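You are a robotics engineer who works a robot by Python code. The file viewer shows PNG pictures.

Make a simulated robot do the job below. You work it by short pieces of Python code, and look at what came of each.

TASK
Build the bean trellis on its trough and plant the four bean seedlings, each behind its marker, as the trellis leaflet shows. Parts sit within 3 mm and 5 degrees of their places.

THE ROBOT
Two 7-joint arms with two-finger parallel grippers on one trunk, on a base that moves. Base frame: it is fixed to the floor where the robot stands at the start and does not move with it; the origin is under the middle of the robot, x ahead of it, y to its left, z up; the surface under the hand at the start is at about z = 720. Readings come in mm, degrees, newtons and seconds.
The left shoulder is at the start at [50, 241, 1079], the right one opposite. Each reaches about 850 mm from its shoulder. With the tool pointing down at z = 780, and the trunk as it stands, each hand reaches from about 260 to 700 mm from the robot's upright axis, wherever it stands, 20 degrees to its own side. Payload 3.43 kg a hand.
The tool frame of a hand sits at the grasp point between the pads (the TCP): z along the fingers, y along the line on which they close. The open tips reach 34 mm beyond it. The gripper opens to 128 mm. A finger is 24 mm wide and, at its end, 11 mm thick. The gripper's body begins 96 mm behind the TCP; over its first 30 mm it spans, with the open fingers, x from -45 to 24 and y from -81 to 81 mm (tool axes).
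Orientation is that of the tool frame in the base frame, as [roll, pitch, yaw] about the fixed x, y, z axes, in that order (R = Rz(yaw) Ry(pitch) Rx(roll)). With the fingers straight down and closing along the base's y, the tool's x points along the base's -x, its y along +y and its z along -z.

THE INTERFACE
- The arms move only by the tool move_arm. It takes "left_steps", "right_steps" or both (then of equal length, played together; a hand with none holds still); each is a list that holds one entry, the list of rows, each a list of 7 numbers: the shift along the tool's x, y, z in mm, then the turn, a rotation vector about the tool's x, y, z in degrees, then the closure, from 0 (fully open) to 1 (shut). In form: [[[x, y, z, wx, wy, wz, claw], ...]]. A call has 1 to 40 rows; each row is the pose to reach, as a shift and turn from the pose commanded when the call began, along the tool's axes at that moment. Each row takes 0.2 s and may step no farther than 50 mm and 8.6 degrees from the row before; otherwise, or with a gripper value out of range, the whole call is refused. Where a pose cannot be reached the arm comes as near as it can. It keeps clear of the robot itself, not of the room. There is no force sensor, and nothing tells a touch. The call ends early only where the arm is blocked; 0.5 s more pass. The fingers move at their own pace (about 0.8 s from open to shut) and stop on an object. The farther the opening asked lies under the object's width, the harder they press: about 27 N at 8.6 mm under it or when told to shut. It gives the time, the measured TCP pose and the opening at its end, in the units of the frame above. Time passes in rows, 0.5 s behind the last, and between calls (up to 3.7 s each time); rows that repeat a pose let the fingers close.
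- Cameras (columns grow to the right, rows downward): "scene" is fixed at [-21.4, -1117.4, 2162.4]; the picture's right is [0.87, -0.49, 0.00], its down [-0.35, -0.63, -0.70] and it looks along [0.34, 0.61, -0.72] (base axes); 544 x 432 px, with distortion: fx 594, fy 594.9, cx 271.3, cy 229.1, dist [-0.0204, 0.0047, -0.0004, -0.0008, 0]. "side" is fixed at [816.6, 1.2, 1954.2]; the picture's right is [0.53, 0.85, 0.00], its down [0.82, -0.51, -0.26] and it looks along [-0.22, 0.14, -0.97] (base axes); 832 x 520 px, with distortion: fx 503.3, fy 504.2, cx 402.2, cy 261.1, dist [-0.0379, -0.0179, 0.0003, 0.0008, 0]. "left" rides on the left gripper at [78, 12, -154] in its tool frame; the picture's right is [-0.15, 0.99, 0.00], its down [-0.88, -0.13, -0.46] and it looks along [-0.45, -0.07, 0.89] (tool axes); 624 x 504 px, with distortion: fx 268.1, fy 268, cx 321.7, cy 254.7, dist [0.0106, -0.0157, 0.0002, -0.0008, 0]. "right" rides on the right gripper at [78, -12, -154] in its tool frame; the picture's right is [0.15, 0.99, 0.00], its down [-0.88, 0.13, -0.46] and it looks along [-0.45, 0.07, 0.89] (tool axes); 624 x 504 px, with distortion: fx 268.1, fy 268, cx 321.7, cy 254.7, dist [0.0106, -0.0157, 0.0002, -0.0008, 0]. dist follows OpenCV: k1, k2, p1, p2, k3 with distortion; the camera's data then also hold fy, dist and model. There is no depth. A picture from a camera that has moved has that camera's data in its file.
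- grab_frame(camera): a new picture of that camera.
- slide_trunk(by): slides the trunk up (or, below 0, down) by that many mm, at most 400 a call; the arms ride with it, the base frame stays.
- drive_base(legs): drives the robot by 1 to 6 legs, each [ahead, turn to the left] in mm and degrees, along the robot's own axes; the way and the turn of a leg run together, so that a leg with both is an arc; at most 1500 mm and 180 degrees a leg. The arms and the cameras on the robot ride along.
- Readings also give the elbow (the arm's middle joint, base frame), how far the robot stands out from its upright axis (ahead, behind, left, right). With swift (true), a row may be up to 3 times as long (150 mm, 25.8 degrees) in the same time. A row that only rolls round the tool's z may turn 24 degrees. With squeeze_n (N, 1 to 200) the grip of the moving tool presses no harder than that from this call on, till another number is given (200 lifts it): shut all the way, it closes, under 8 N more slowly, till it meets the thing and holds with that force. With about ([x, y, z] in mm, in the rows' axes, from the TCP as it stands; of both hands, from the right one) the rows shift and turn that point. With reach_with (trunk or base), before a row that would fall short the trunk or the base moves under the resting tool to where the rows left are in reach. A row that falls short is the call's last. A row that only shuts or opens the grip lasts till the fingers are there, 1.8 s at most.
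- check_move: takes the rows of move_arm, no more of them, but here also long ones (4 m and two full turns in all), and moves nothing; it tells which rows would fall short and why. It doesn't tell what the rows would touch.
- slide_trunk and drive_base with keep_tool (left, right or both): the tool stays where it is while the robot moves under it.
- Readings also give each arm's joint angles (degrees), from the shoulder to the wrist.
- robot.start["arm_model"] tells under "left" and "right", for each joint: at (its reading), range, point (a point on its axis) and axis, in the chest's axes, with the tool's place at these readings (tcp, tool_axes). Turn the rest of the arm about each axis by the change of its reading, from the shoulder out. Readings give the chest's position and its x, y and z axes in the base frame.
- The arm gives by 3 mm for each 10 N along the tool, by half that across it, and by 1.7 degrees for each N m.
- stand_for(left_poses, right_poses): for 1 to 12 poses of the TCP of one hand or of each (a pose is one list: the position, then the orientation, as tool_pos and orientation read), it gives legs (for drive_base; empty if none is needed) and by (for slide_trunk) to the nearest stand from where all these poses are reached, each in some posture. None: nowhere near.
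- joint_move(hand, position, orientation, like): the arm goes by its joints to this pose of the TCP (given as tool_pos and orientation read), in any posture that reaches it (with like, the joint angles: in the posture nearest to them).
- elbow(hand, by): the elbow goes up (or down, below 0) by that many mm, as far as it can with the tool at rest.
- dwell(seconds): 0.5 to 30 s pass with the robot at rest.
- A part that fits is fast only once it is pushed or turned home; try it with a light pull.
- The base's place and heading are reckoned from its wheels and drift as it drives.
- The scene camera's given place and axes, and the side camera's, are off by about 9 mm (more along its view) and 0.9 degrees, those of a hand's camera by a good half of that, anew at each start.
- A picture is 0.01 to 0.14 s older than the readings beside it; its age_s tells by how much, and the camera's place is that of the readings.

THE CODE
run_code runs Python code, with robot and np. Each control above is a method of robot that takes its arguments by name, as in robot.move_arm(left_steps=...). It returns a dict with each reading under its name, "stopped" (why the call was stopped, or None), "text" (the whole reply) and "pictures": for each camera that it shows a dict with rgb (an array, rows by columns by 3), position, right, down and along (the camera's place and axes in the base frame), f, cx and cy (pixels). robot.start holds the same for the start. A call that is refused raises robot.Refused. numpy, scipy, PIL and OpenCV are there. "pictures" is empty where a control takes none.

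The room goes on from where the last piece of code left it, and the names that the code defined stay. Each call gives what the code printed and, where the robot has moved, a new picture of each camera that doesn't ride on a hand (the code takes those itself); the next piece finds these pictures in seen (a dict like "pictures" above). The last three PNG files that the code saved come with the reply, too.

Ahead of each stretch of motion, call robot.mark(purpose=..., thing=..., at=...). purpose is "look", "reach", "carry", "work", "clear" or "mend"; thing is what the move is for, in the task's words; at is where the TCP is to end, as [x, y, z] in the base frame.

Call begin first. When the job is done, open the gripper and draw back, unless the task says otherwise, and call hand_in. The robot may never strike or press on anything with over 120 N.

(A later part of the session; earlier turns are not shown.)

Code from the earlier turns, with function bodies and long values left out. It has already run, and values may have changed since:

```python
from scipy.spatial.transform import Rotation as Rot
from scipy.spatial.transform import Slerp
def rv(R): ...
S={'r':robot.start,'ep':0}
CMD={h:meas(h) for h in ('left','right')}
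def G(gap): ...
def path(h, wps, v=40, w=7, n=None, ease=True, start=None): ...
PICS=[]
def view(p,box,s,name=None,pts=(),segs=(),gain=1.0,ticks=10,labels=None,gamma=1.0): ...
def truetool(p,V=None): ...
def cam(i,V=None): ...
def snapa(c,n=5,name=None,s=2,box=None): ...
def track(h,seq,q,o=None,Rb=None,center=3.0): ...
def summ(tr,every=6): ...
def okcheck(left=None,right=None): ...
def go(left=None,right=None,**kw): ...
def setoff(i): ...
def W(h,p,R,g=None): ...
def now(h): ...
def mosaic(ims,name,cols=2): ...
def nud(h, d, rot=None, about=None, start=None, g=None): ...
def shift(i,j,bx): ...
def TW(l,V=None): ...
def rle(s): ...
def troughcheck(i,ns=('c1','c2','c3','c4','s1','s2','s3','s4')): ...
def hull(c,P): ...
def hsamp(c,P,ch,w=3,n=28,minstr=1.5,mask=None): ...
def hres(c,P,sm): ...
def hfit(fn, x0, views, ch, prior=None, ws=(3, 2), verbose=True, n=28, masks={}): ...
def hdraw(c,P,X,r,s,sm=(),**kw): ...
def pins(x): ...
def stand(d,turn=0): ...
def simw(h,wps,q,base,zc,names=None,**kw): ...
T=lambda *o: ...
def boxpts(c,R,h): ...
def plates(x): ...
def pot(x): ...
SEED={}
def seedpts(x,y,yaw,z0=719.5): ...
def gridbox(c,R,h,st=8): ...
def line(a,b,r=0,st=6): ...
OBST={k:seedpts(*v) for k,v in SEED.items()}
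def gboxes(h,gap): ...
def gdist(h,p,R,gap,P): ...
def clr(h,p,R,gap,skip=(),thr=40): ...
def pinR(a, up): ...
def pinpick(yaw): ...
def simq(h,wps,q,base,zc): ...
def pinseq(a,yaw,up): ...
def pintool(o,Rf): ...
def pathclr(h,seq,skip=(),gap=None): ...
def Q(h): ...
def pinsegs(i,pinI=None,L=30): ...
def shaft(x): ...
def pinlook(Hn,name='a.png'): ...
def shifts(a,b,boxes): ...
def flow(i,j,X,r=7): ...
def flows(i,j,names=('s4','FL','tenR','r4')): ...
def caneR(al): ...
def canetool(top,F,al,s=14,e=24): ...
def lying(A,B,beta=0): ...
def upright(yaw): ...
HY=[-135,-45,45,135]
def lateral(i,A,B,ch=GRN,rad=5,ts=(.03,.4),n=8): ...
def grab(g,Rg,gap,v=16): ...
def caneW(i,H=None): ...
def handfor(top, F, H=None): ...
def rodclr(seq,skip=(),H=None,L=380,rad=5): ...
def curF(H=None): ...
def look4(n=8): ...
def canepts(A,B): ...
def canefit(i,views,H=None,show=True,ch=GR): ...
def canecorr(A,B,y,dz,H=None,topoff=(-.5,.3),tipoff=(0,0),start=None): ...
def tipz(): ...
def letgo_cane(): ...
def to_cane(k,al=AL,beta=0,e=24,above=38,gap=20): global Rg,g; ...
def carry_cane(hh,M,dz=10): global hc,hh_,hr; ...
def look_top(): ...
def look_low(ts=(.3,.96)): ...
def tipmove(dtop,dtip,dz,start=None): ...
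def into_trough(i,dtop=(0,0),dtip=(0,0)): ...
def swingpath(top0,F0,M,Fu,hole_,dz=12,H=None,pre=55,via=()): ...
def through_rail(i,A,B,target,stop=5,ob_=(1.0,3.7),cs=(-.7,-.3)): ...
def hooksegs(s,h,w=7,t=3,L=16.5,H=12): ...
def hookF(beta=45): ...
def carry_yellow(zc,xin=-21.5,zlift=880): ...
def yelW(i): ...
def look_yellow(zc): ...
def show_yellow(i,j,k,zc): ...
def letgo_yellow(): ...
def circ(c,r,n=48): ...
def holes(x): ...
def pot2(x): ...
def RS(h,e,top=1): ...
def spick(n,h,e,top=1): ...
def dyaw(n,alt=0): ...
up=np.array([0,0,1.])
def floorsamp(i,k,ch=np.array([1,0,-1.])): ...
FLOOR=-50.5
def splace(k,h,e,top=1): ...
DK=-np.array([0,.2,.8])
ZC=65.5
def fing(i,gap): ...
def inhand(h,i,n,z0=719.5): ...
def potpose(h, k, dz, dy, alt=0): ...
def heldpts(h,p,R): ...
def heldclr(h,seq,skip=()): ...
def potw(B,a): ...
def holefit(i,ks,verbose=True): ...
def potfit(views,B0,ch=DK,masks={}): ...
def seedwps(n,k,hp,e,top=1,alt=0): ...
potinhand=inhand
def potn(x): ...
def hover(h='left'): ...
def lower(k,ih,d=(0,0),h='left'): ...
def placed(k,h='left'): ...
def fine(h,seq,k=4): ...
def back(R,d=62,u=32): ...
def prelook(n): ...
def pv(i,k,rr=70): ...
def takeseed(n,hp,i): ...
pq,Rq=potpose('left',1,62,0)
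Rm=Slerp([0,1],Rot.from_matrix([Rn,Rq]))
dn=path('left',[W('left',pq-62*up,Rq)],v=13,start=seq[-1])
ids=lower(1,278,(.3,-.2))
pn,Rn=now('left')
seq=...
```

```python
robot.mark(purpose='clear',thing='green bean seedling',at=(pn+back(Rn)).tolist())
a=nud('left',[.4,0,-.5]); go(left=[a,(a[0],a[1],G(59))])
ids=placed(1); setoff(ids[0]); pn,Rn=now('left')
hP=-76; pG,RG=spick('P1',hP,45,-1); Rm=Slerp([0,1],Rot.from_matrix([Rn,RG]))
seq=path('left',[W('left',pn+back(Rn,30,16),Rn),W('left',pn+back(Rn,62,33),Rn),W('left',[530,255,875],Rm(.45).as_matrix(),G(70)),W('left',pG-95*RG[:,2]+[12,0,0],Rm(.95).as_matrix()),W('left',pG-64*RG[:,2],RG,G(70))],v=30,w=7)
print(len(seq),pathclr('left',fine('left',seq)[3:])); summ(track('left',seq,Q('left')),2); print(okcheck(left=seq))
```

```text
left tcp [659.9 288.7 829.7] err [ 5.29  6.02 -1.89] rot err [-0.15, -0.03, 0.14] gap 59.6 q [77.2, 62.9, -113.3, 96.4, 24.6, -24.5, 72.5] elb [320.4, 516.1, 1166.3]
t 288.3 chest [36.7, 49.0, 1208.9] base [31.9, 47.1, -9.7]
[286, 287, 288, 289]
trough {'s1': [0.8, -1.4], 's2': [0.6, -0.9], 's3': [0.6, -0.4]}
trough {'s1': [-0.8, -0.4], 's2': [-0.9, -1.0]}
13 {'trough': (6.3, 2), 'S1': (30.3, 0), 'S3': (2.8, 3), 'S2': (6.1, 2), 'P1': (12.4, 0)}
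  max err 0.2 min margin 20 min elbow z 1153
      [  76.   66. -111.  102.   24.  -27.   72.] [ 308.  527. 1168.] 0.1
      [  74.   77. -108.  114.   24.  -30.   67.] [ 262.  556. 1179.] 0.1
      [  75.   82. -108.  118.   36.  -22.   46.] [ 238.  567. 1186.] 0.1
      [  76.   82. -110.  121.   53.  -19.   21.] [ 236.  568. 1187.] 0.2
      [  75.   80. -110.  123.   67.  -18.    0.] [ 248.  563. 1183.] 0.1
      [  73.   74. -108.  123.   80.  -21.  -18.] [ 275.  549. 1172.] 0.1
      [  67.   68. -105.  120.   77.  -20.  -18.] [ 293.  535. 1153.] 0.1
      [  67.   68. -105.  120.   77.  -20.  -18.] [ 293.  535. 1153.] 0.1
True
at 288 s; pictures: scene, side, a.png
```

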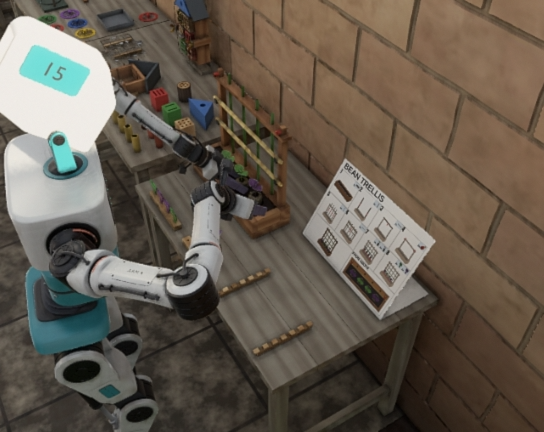

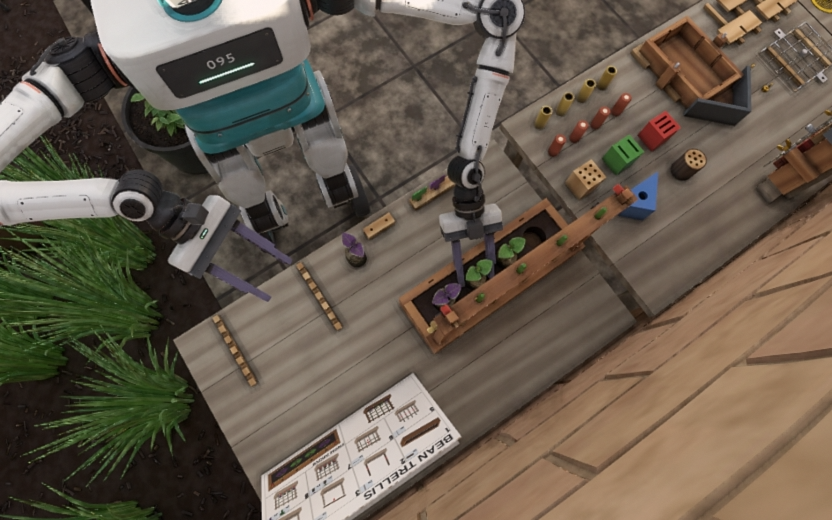

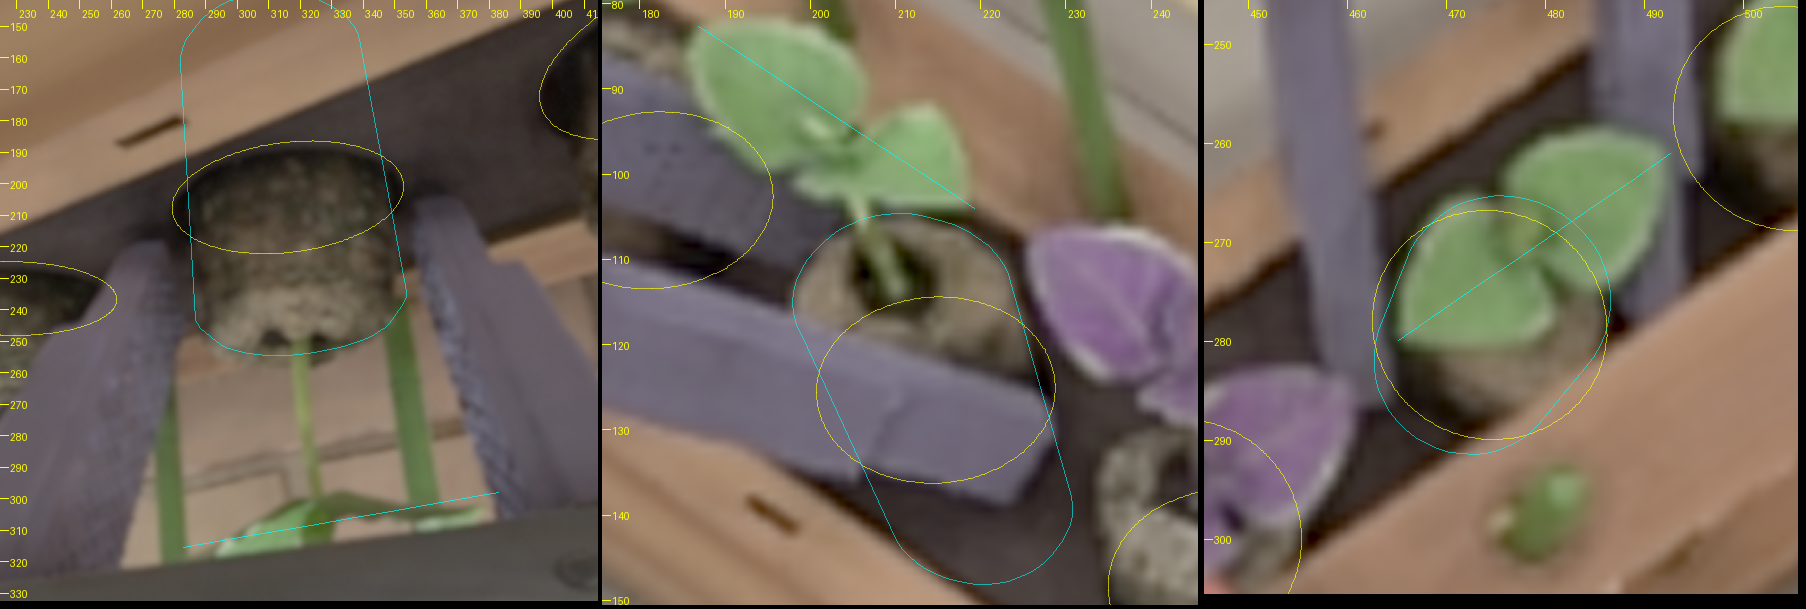

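```python
robot.mark(purpose='reach',thing='purple bean seedling',at=pG.tolist())
go(left=seq)
i=prelook('P1'); ir=snapa('right',6)['id']; isd=snapa('side',6)['id']; troughcheck(ir,('s1','s2','s3','s4'))
mosaic([pv(ir,1),pv(isd,1),pv(isd,2)],'a.png',3)
```

```text
left tcp [451.  137.6 847.4] err [ 5.36  7.05 -0.04] rot err [-0.12, 0.03, -0.35] gap 70.3 q [81.0, 66.2, -121.3, 118.1, 83.5, -13.8, -22.1] elb [307.0, 528.7, 1179.9]
t 291.3 chest [35.8, 47.9, 1211.5] base [31.9, 47.1, -9.7]
290 [ 5.75  6.19 -0.97] [-0.07 -0.09 -0.27]
fit [462.83  75.9 ] model [464.4   77.4    8.03]
trough {'s1': [-0.9, -0.8], 's2': [-1.0, -1.4], 's3': [-1.0, -1.5], 's4': [-1.3, -2.1]}
at 291 s; pictures: scene, side, b.png, a.png
```

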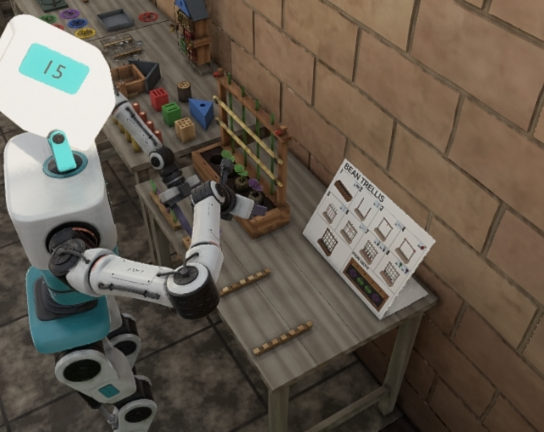

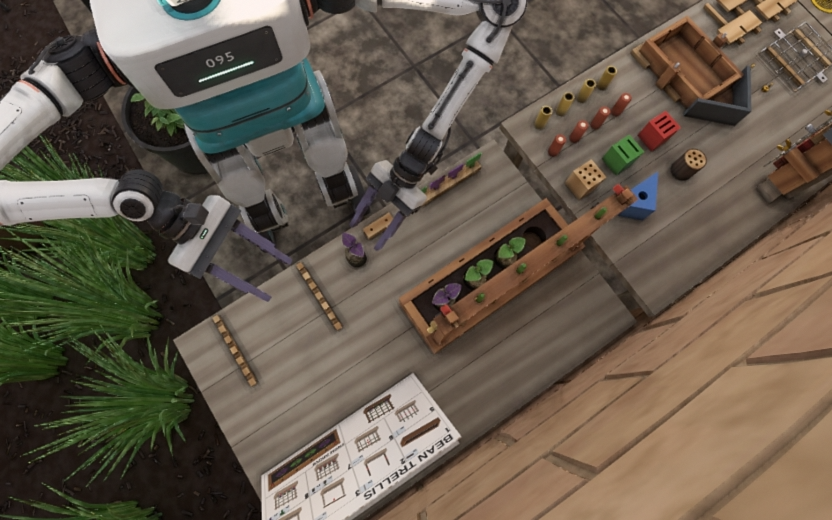

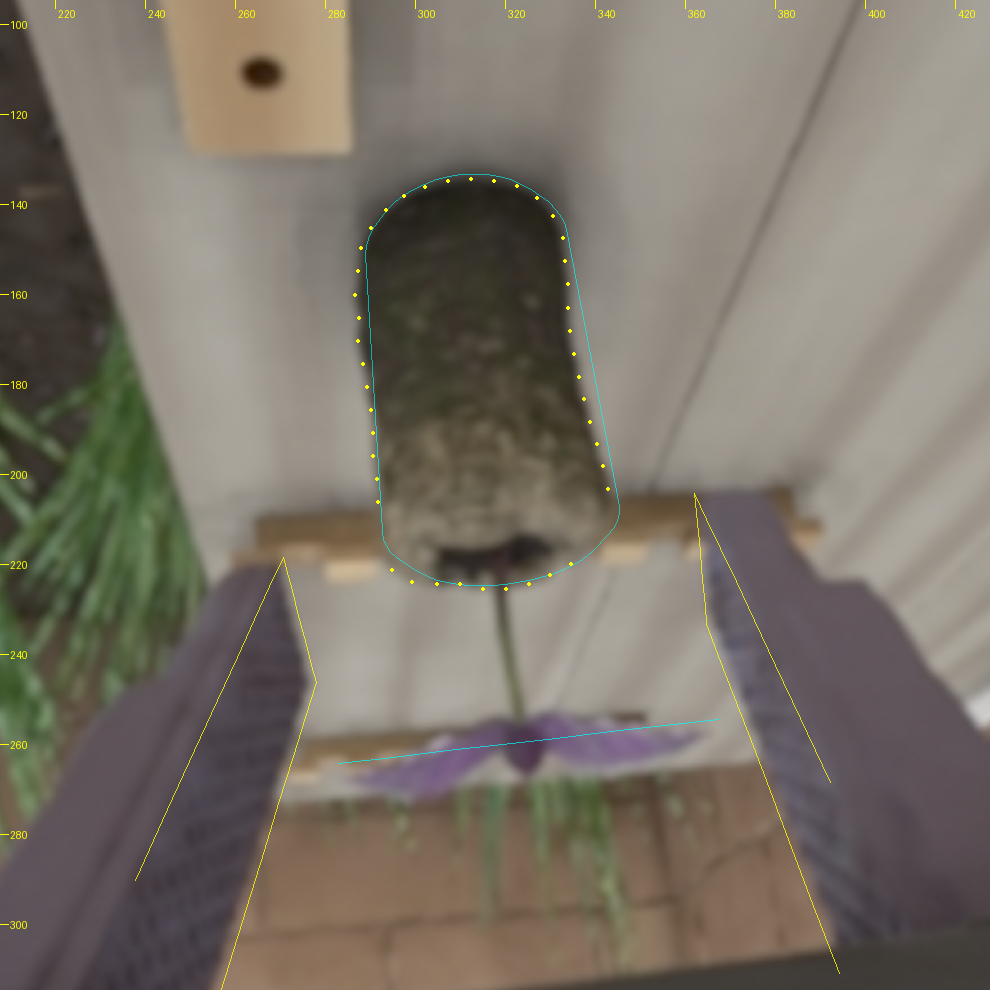

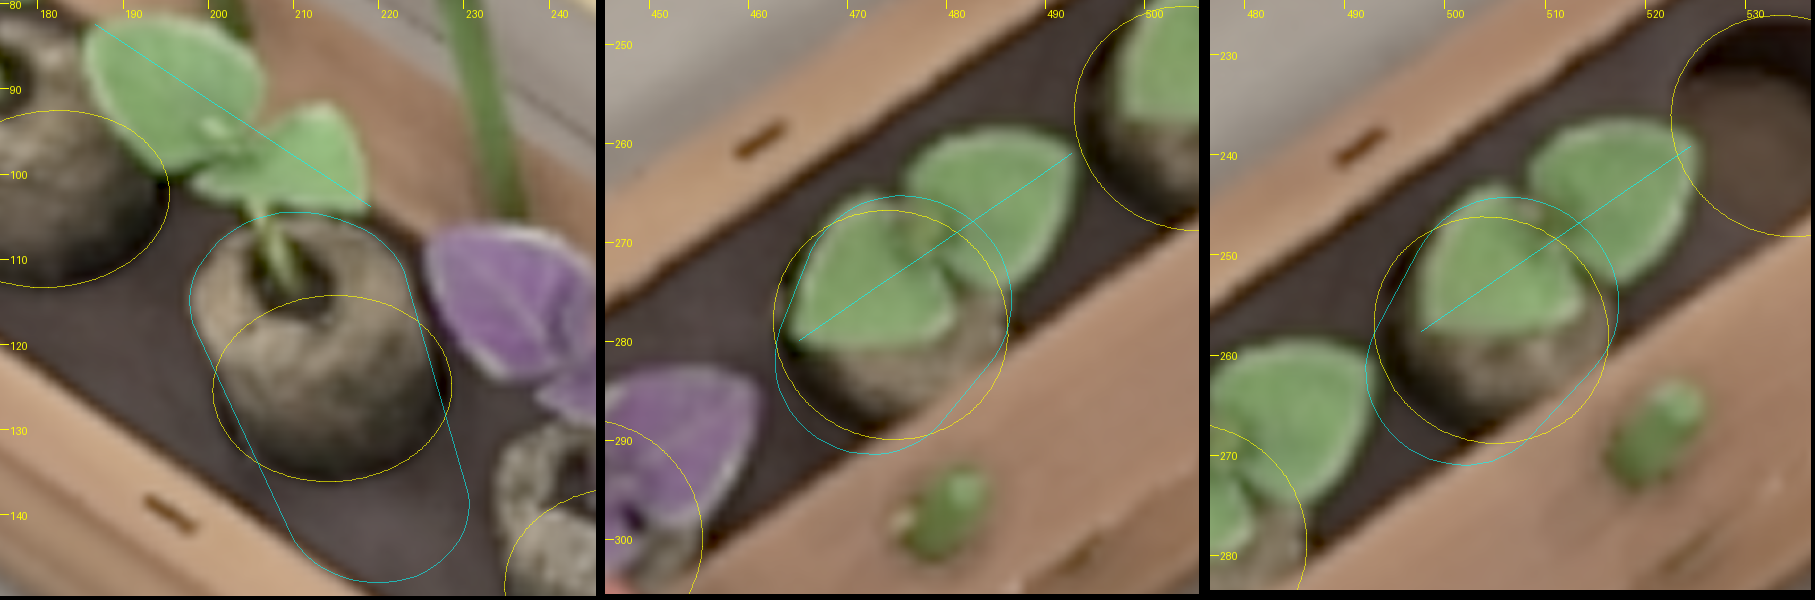

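```python
SEED['P1'][:2]=[463.0,76.2]; OBST['P1']=seedpts(*SEED['P1'])
i0,i=takeseed('P1',hP,290)
```

```text
{'P1': (8.0, 1)}
293 tool err [-0.57 -0.01  0.54] [0.06 0.16 0.02]
fit [463.06  76.18]
axis point in tool [ 0.23  0.63 23.  ]
left tcp [460.6  92.3 801.7] err [ 5.58  7.37 -0.68] rot err [-0.15, 0.19, -0.31] gap 47.3 q [68.0, 55.8, -112.0, 110.2, 62.2, -13.5, -1.6] elb [339.6, 492.1, 1134.9]
t 294.8 chest [35.8, 47.9, 1211.5] base [31.9, 47.1, -9.7]
294 [-0.1   0.28  0.85] [-0.03  0.16  0.06] (np.float64(-1.5), np.float64(-0.25), 0.92)
at 295 s; pictures: scene, side, b.png
```

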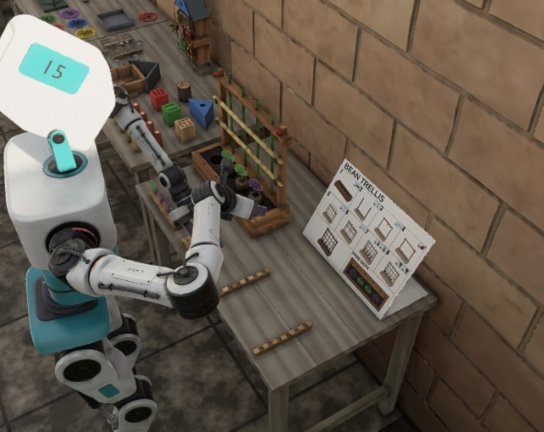

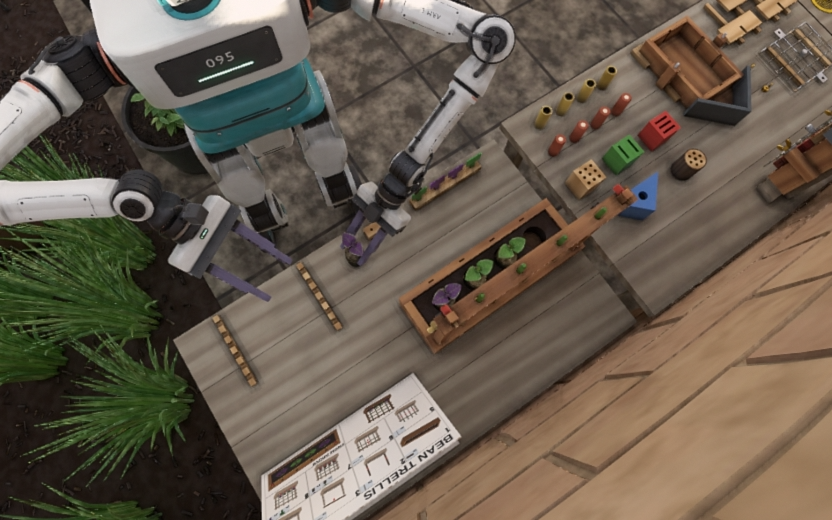

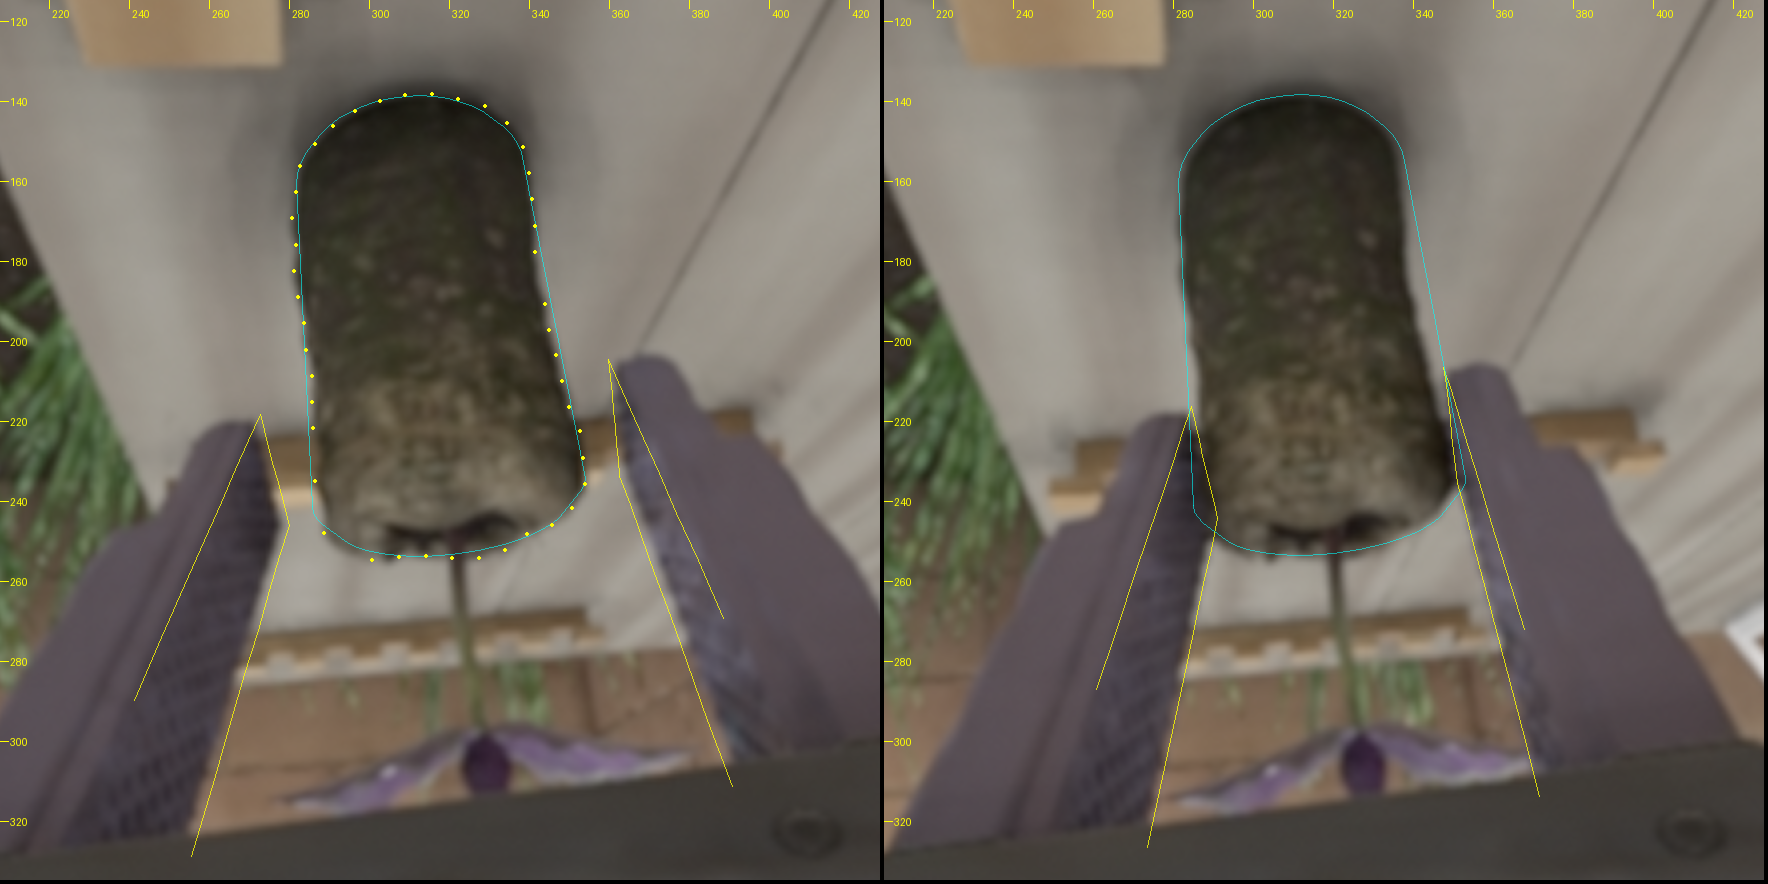

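```python
potinhand('left',293,'P1'); OBST.pop('P1'); setoff(294)
pq,Rq=potpose('left',3,62,0); print(pq,Rq[:,2])
pn,Rn=now('left'); Rm=Slerp([0,1],Rot.from_matrix([Rn,Rq]))
seq=path('left',[W('left',pn+[1,3,35],Rn),W('left',pn+[22,60,85],Rm(.12).as_matrix()),W('left',[545,315,905],Rm(.55).as_matrix()),W('left',pq+[-55,-16,14],Rm(.92).as_matrix()),W('left',pq,Rq)],v=33,w=7)
print(len(seq),pathclr('left',fine('left',seq)),heldclr('left',fine('left',seq))); summ(track('left',seq,Q('left')),3)
dn=path('left',[W('left',pq-62*up,Rq)],v=13,start=seq[-1]); print(pathclr('left',dn,gap=42),heldclr('left',dn),pathclr('left',dn[-1:],gap=62))
robot.mark(purpose='carry',thing='purple bean seedling',at=(pq-62*up).tolist())
go(left=[(CMD['left'][0],CMD['left'][1],1.0)]*3+seq)
ids=hover(); print(shift(294,ids[0],(295,160,340,255)))
```

```text
base in tool [46.48  0.75 69.37] axis [-0.71 -0.   -0.71]
[651.3  460.45 893.2 ] [ 0.7   0.1  -0.71]
17 {'S3': (38.7, 0), 'yl': (39.3, 0)} {'pholder': np.float64(34.8), 'trough': np.float64(21.6), 'S3': np.float64(28.5), 'yl': np.float64(26.1), 'hkL': np.float64(33.5), 'c4': np.float64(38.9)}
  max err 0.1 min margin 18 min elbow z 1134
      [  67.   58. -107.  114.   61.  -18.    0.] [ 331.  498. 1134.] 0.1
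      [ 67.  72. -97. 124.  65. -25.   2.] [ 277.  544. 1164.] 0.1
      [ 57.  84. -87. 126.  52. -25.  23.] [ 224.  570. 1183.] 0.0
      [ 49.  90. -79. 124.  39. -27.  46.] [ 196.  580. 1202.] 0.0
      [ 44.  93. -73. 118.  31. -31.  65.] [ 186.  582. 1213.] 0.0
      [ 40.  82. -64. 106.  33. -42.  68.] [ 222.  570. 1173.] 0.1
      [ 39.  79. -61. 102.  34. -43.  66.] [ 231.  565. 1160.] 0.1
{'S3': (13.8, 1), 'trough': (1.1, 2)} {'trough': np.float64(1.0), 'c4': np.float64(38.9), 'hkL': np.float64(32.9), 'yl': np.float64(22.8), 'S3': np.float64(14.0)} {'trough': (2.0, 2), 'S3': (10.2, 1)}
left tcp [651.  460.4 892.4] err [ 5.98  5.76 -1.42] rot err [-0.03, 0.09, -0.14] gap 41.2 q [75.6, 79.8, -102.0, 100.4, 33.8, -38.5, 73.1] elb [247.0, 565.3, 1189.5]
t 299.1 chest [35.9, 48.0, 1212.0] base [31.9, 47.1, -9.7]
[295, 296, 297, 298]
pot base local [-66.48 133.94  10.73] tilt deg [-0.02 -0.1 ] off [ 6.19  5.28 -1.41] [-0.01  0.06 -0.16]
trough {'s3': [-0.2, -1.2], 's4': [-0.0, -1.3]}
trough {'s1': [-1.9, -1.1], 's2': [-2.2, -1.7], 's3': [-2.3, -1.9], 's4': [-2.3, -2.8]}
(np.float64(-1.0), np.float64(0.5), 0.72)
at 299 s; pictures: scene, side, a.png
```

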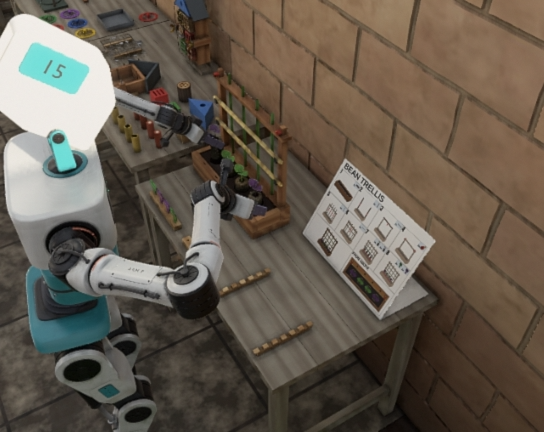

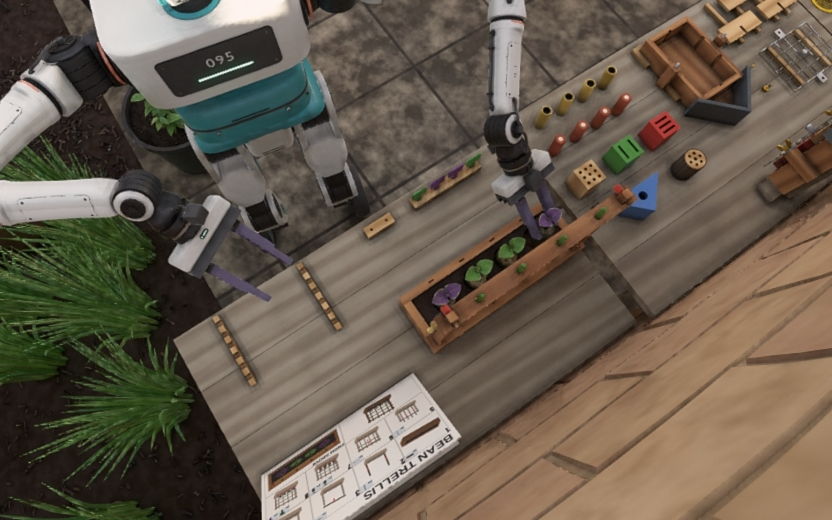

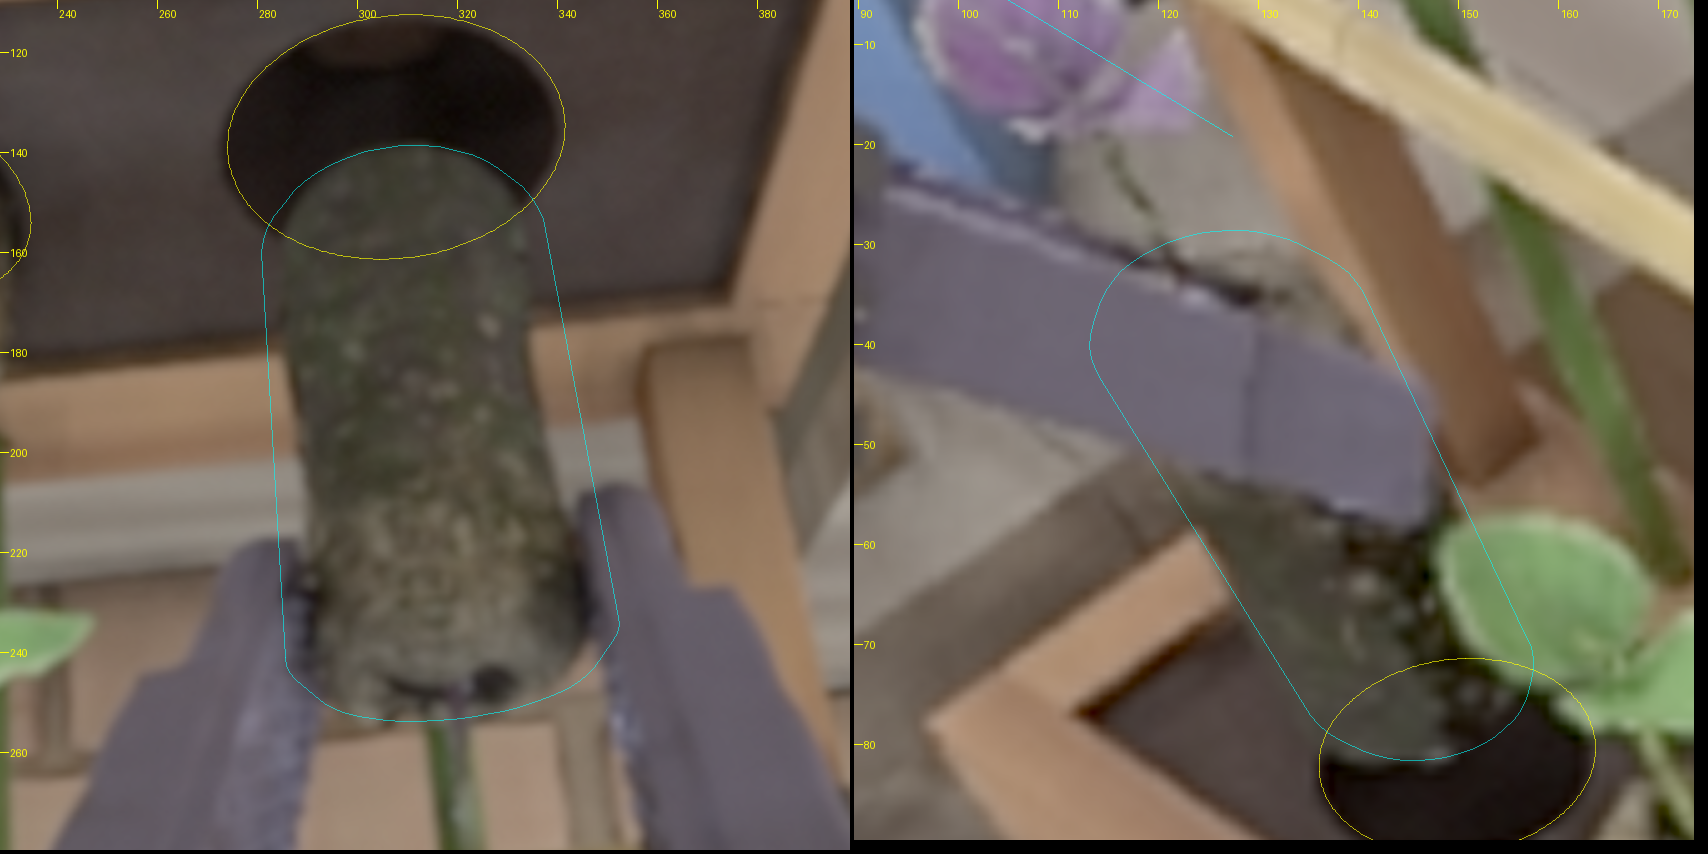

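```python
ids=lower(3,295,(0,-.7)); print(shift(295,ids[0],(295,200,340,250)))
```

```text
6 {'S3': (33.8, 1), 'trough': (-0.2, 2)}
left tcp [650.5 462.7 831.8] err [ 6.    7.57 -1.  ] rot err [0.08, -0.03, -0.09] gap 41.2 q [66.5, 74.7, -102.0, 93.7, 21.8, -33.3, 85.3] elb [266.9, 553.0, 1169.3]
t 300.6 chest [35.7, 47.8, 1212.0] base [31.9, 47.1, -9.7]
[299, 300, 301, 302]
pot base local [-67.26 135.08 -49.55] tilt deg [-0.17 -0.07] off [ 5.67  5.92 -0.7 ] [ 0.07 -0.1  -0.09]
trough {'s3': [0.5, -0.8], 's4': [0.4, -0.6]}
trough {'s1': [-0.7, -0.5], 's2': [-0.9, -1.0], 's3': [-0.9, -1.0], 's4': [-0.8, -1.8]}
(np.float64(0.0), np.float64(0.25), 0.84)
at 301 s; pictures: scene, side, a.png
```

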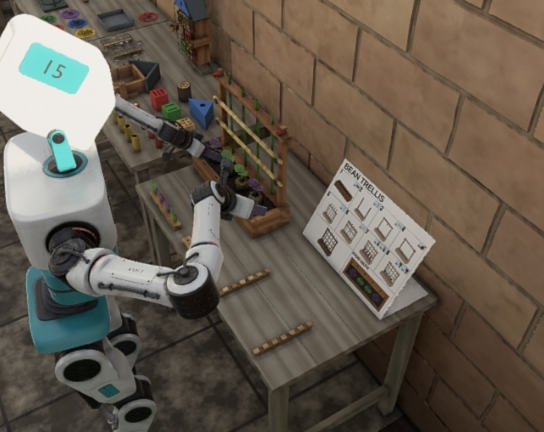

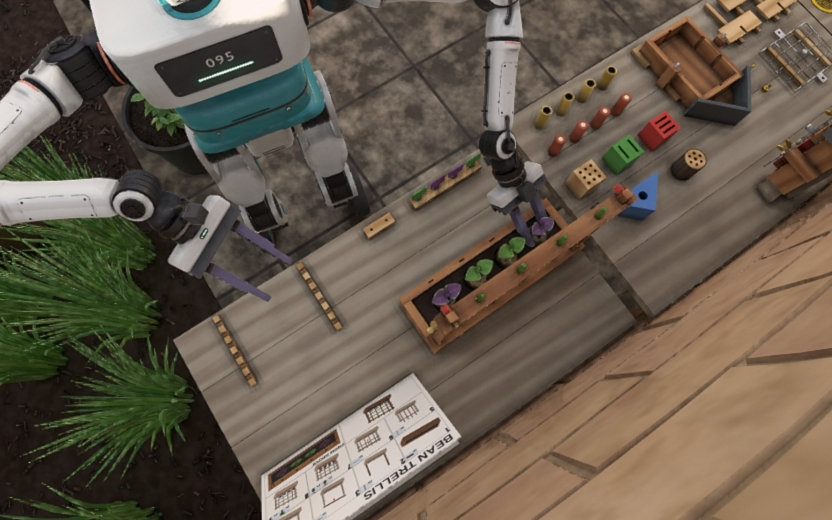

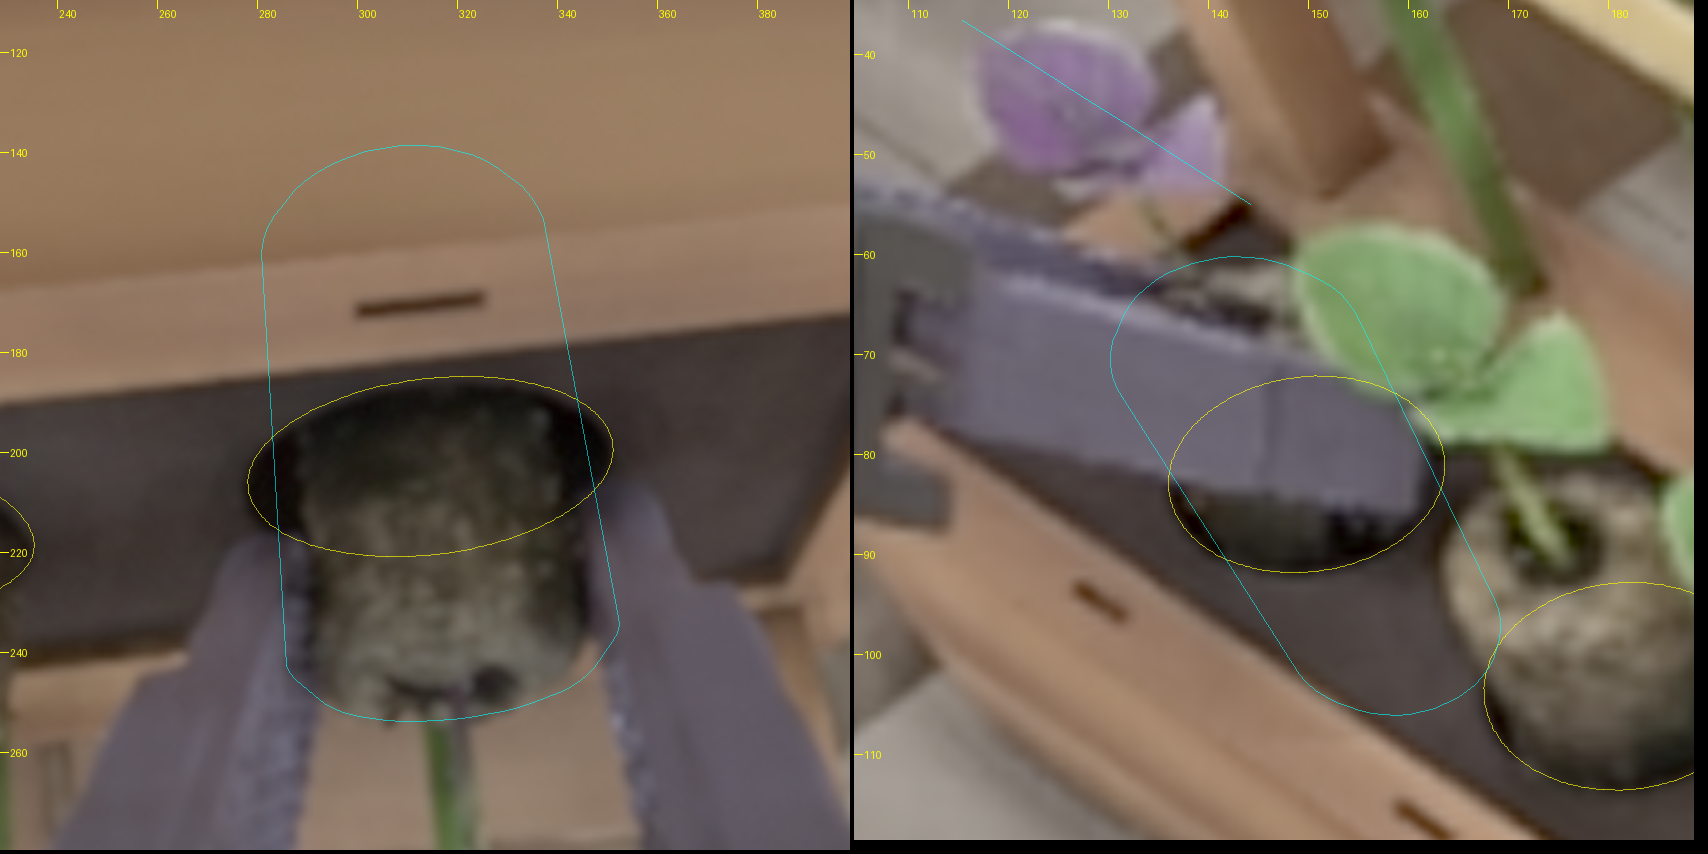

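```python
pn,Rn=now('left'); robot.mark(purpose='clear',thing='purple bean seedling',at=(pn+back(Rn)).tolist())
go(left=[(CMD['left'][0],CMD['left'][1],G(63))])
ids=placed(3); setoff(ids[0]); OBST['S4']=seedpts(*TW([-67,HY[3],0])[:2],92.4,799.9+FLOOR)
xm=[414.5,377,790,1.6,55,44,28,3]
def msegs(x): 
    out=[]
    for P in plates(x): out+= [P[[0,1,3,2,0]],P[[4,5,7,6,4]]]
    return out
view(cam(258),(180,0,520,230),4,name='b.png',segs=msegs(xm),ticks=20,gamma=.8)
view(cam(259),(140,0,520,260),3.6,name='c.png',segs=msegs(xm),ticks=20,gamma=.8)
```

```text
left tcp [649.7 461.5 831. ] err [ 5.2   6.37 -1.8 ] rot err [0.01, -0.04, -0.16] gap 63.1 q [66.3, 74.6, -102.0, 93.6, 21.6, -33.2, 85.5] elb [265.9, 553.4, 1169.5]
t 301.1 chest [35.9, 47.9, 1212.0] base [31.9, 47.1, -9.7]
[303, 304, 305, 306]
trough {'s3': [-0.4, -0.9], 's4': [-0.3, -1.1]}
trough {'s1': [-0.8, -0.7], 's2': [-1.0, -1.1], 's3': [-0.9, -1.1], 's4': [-1.1, -2.0]}
at 301 s; pictures: scene, side, a.png, b.png, c.png
```

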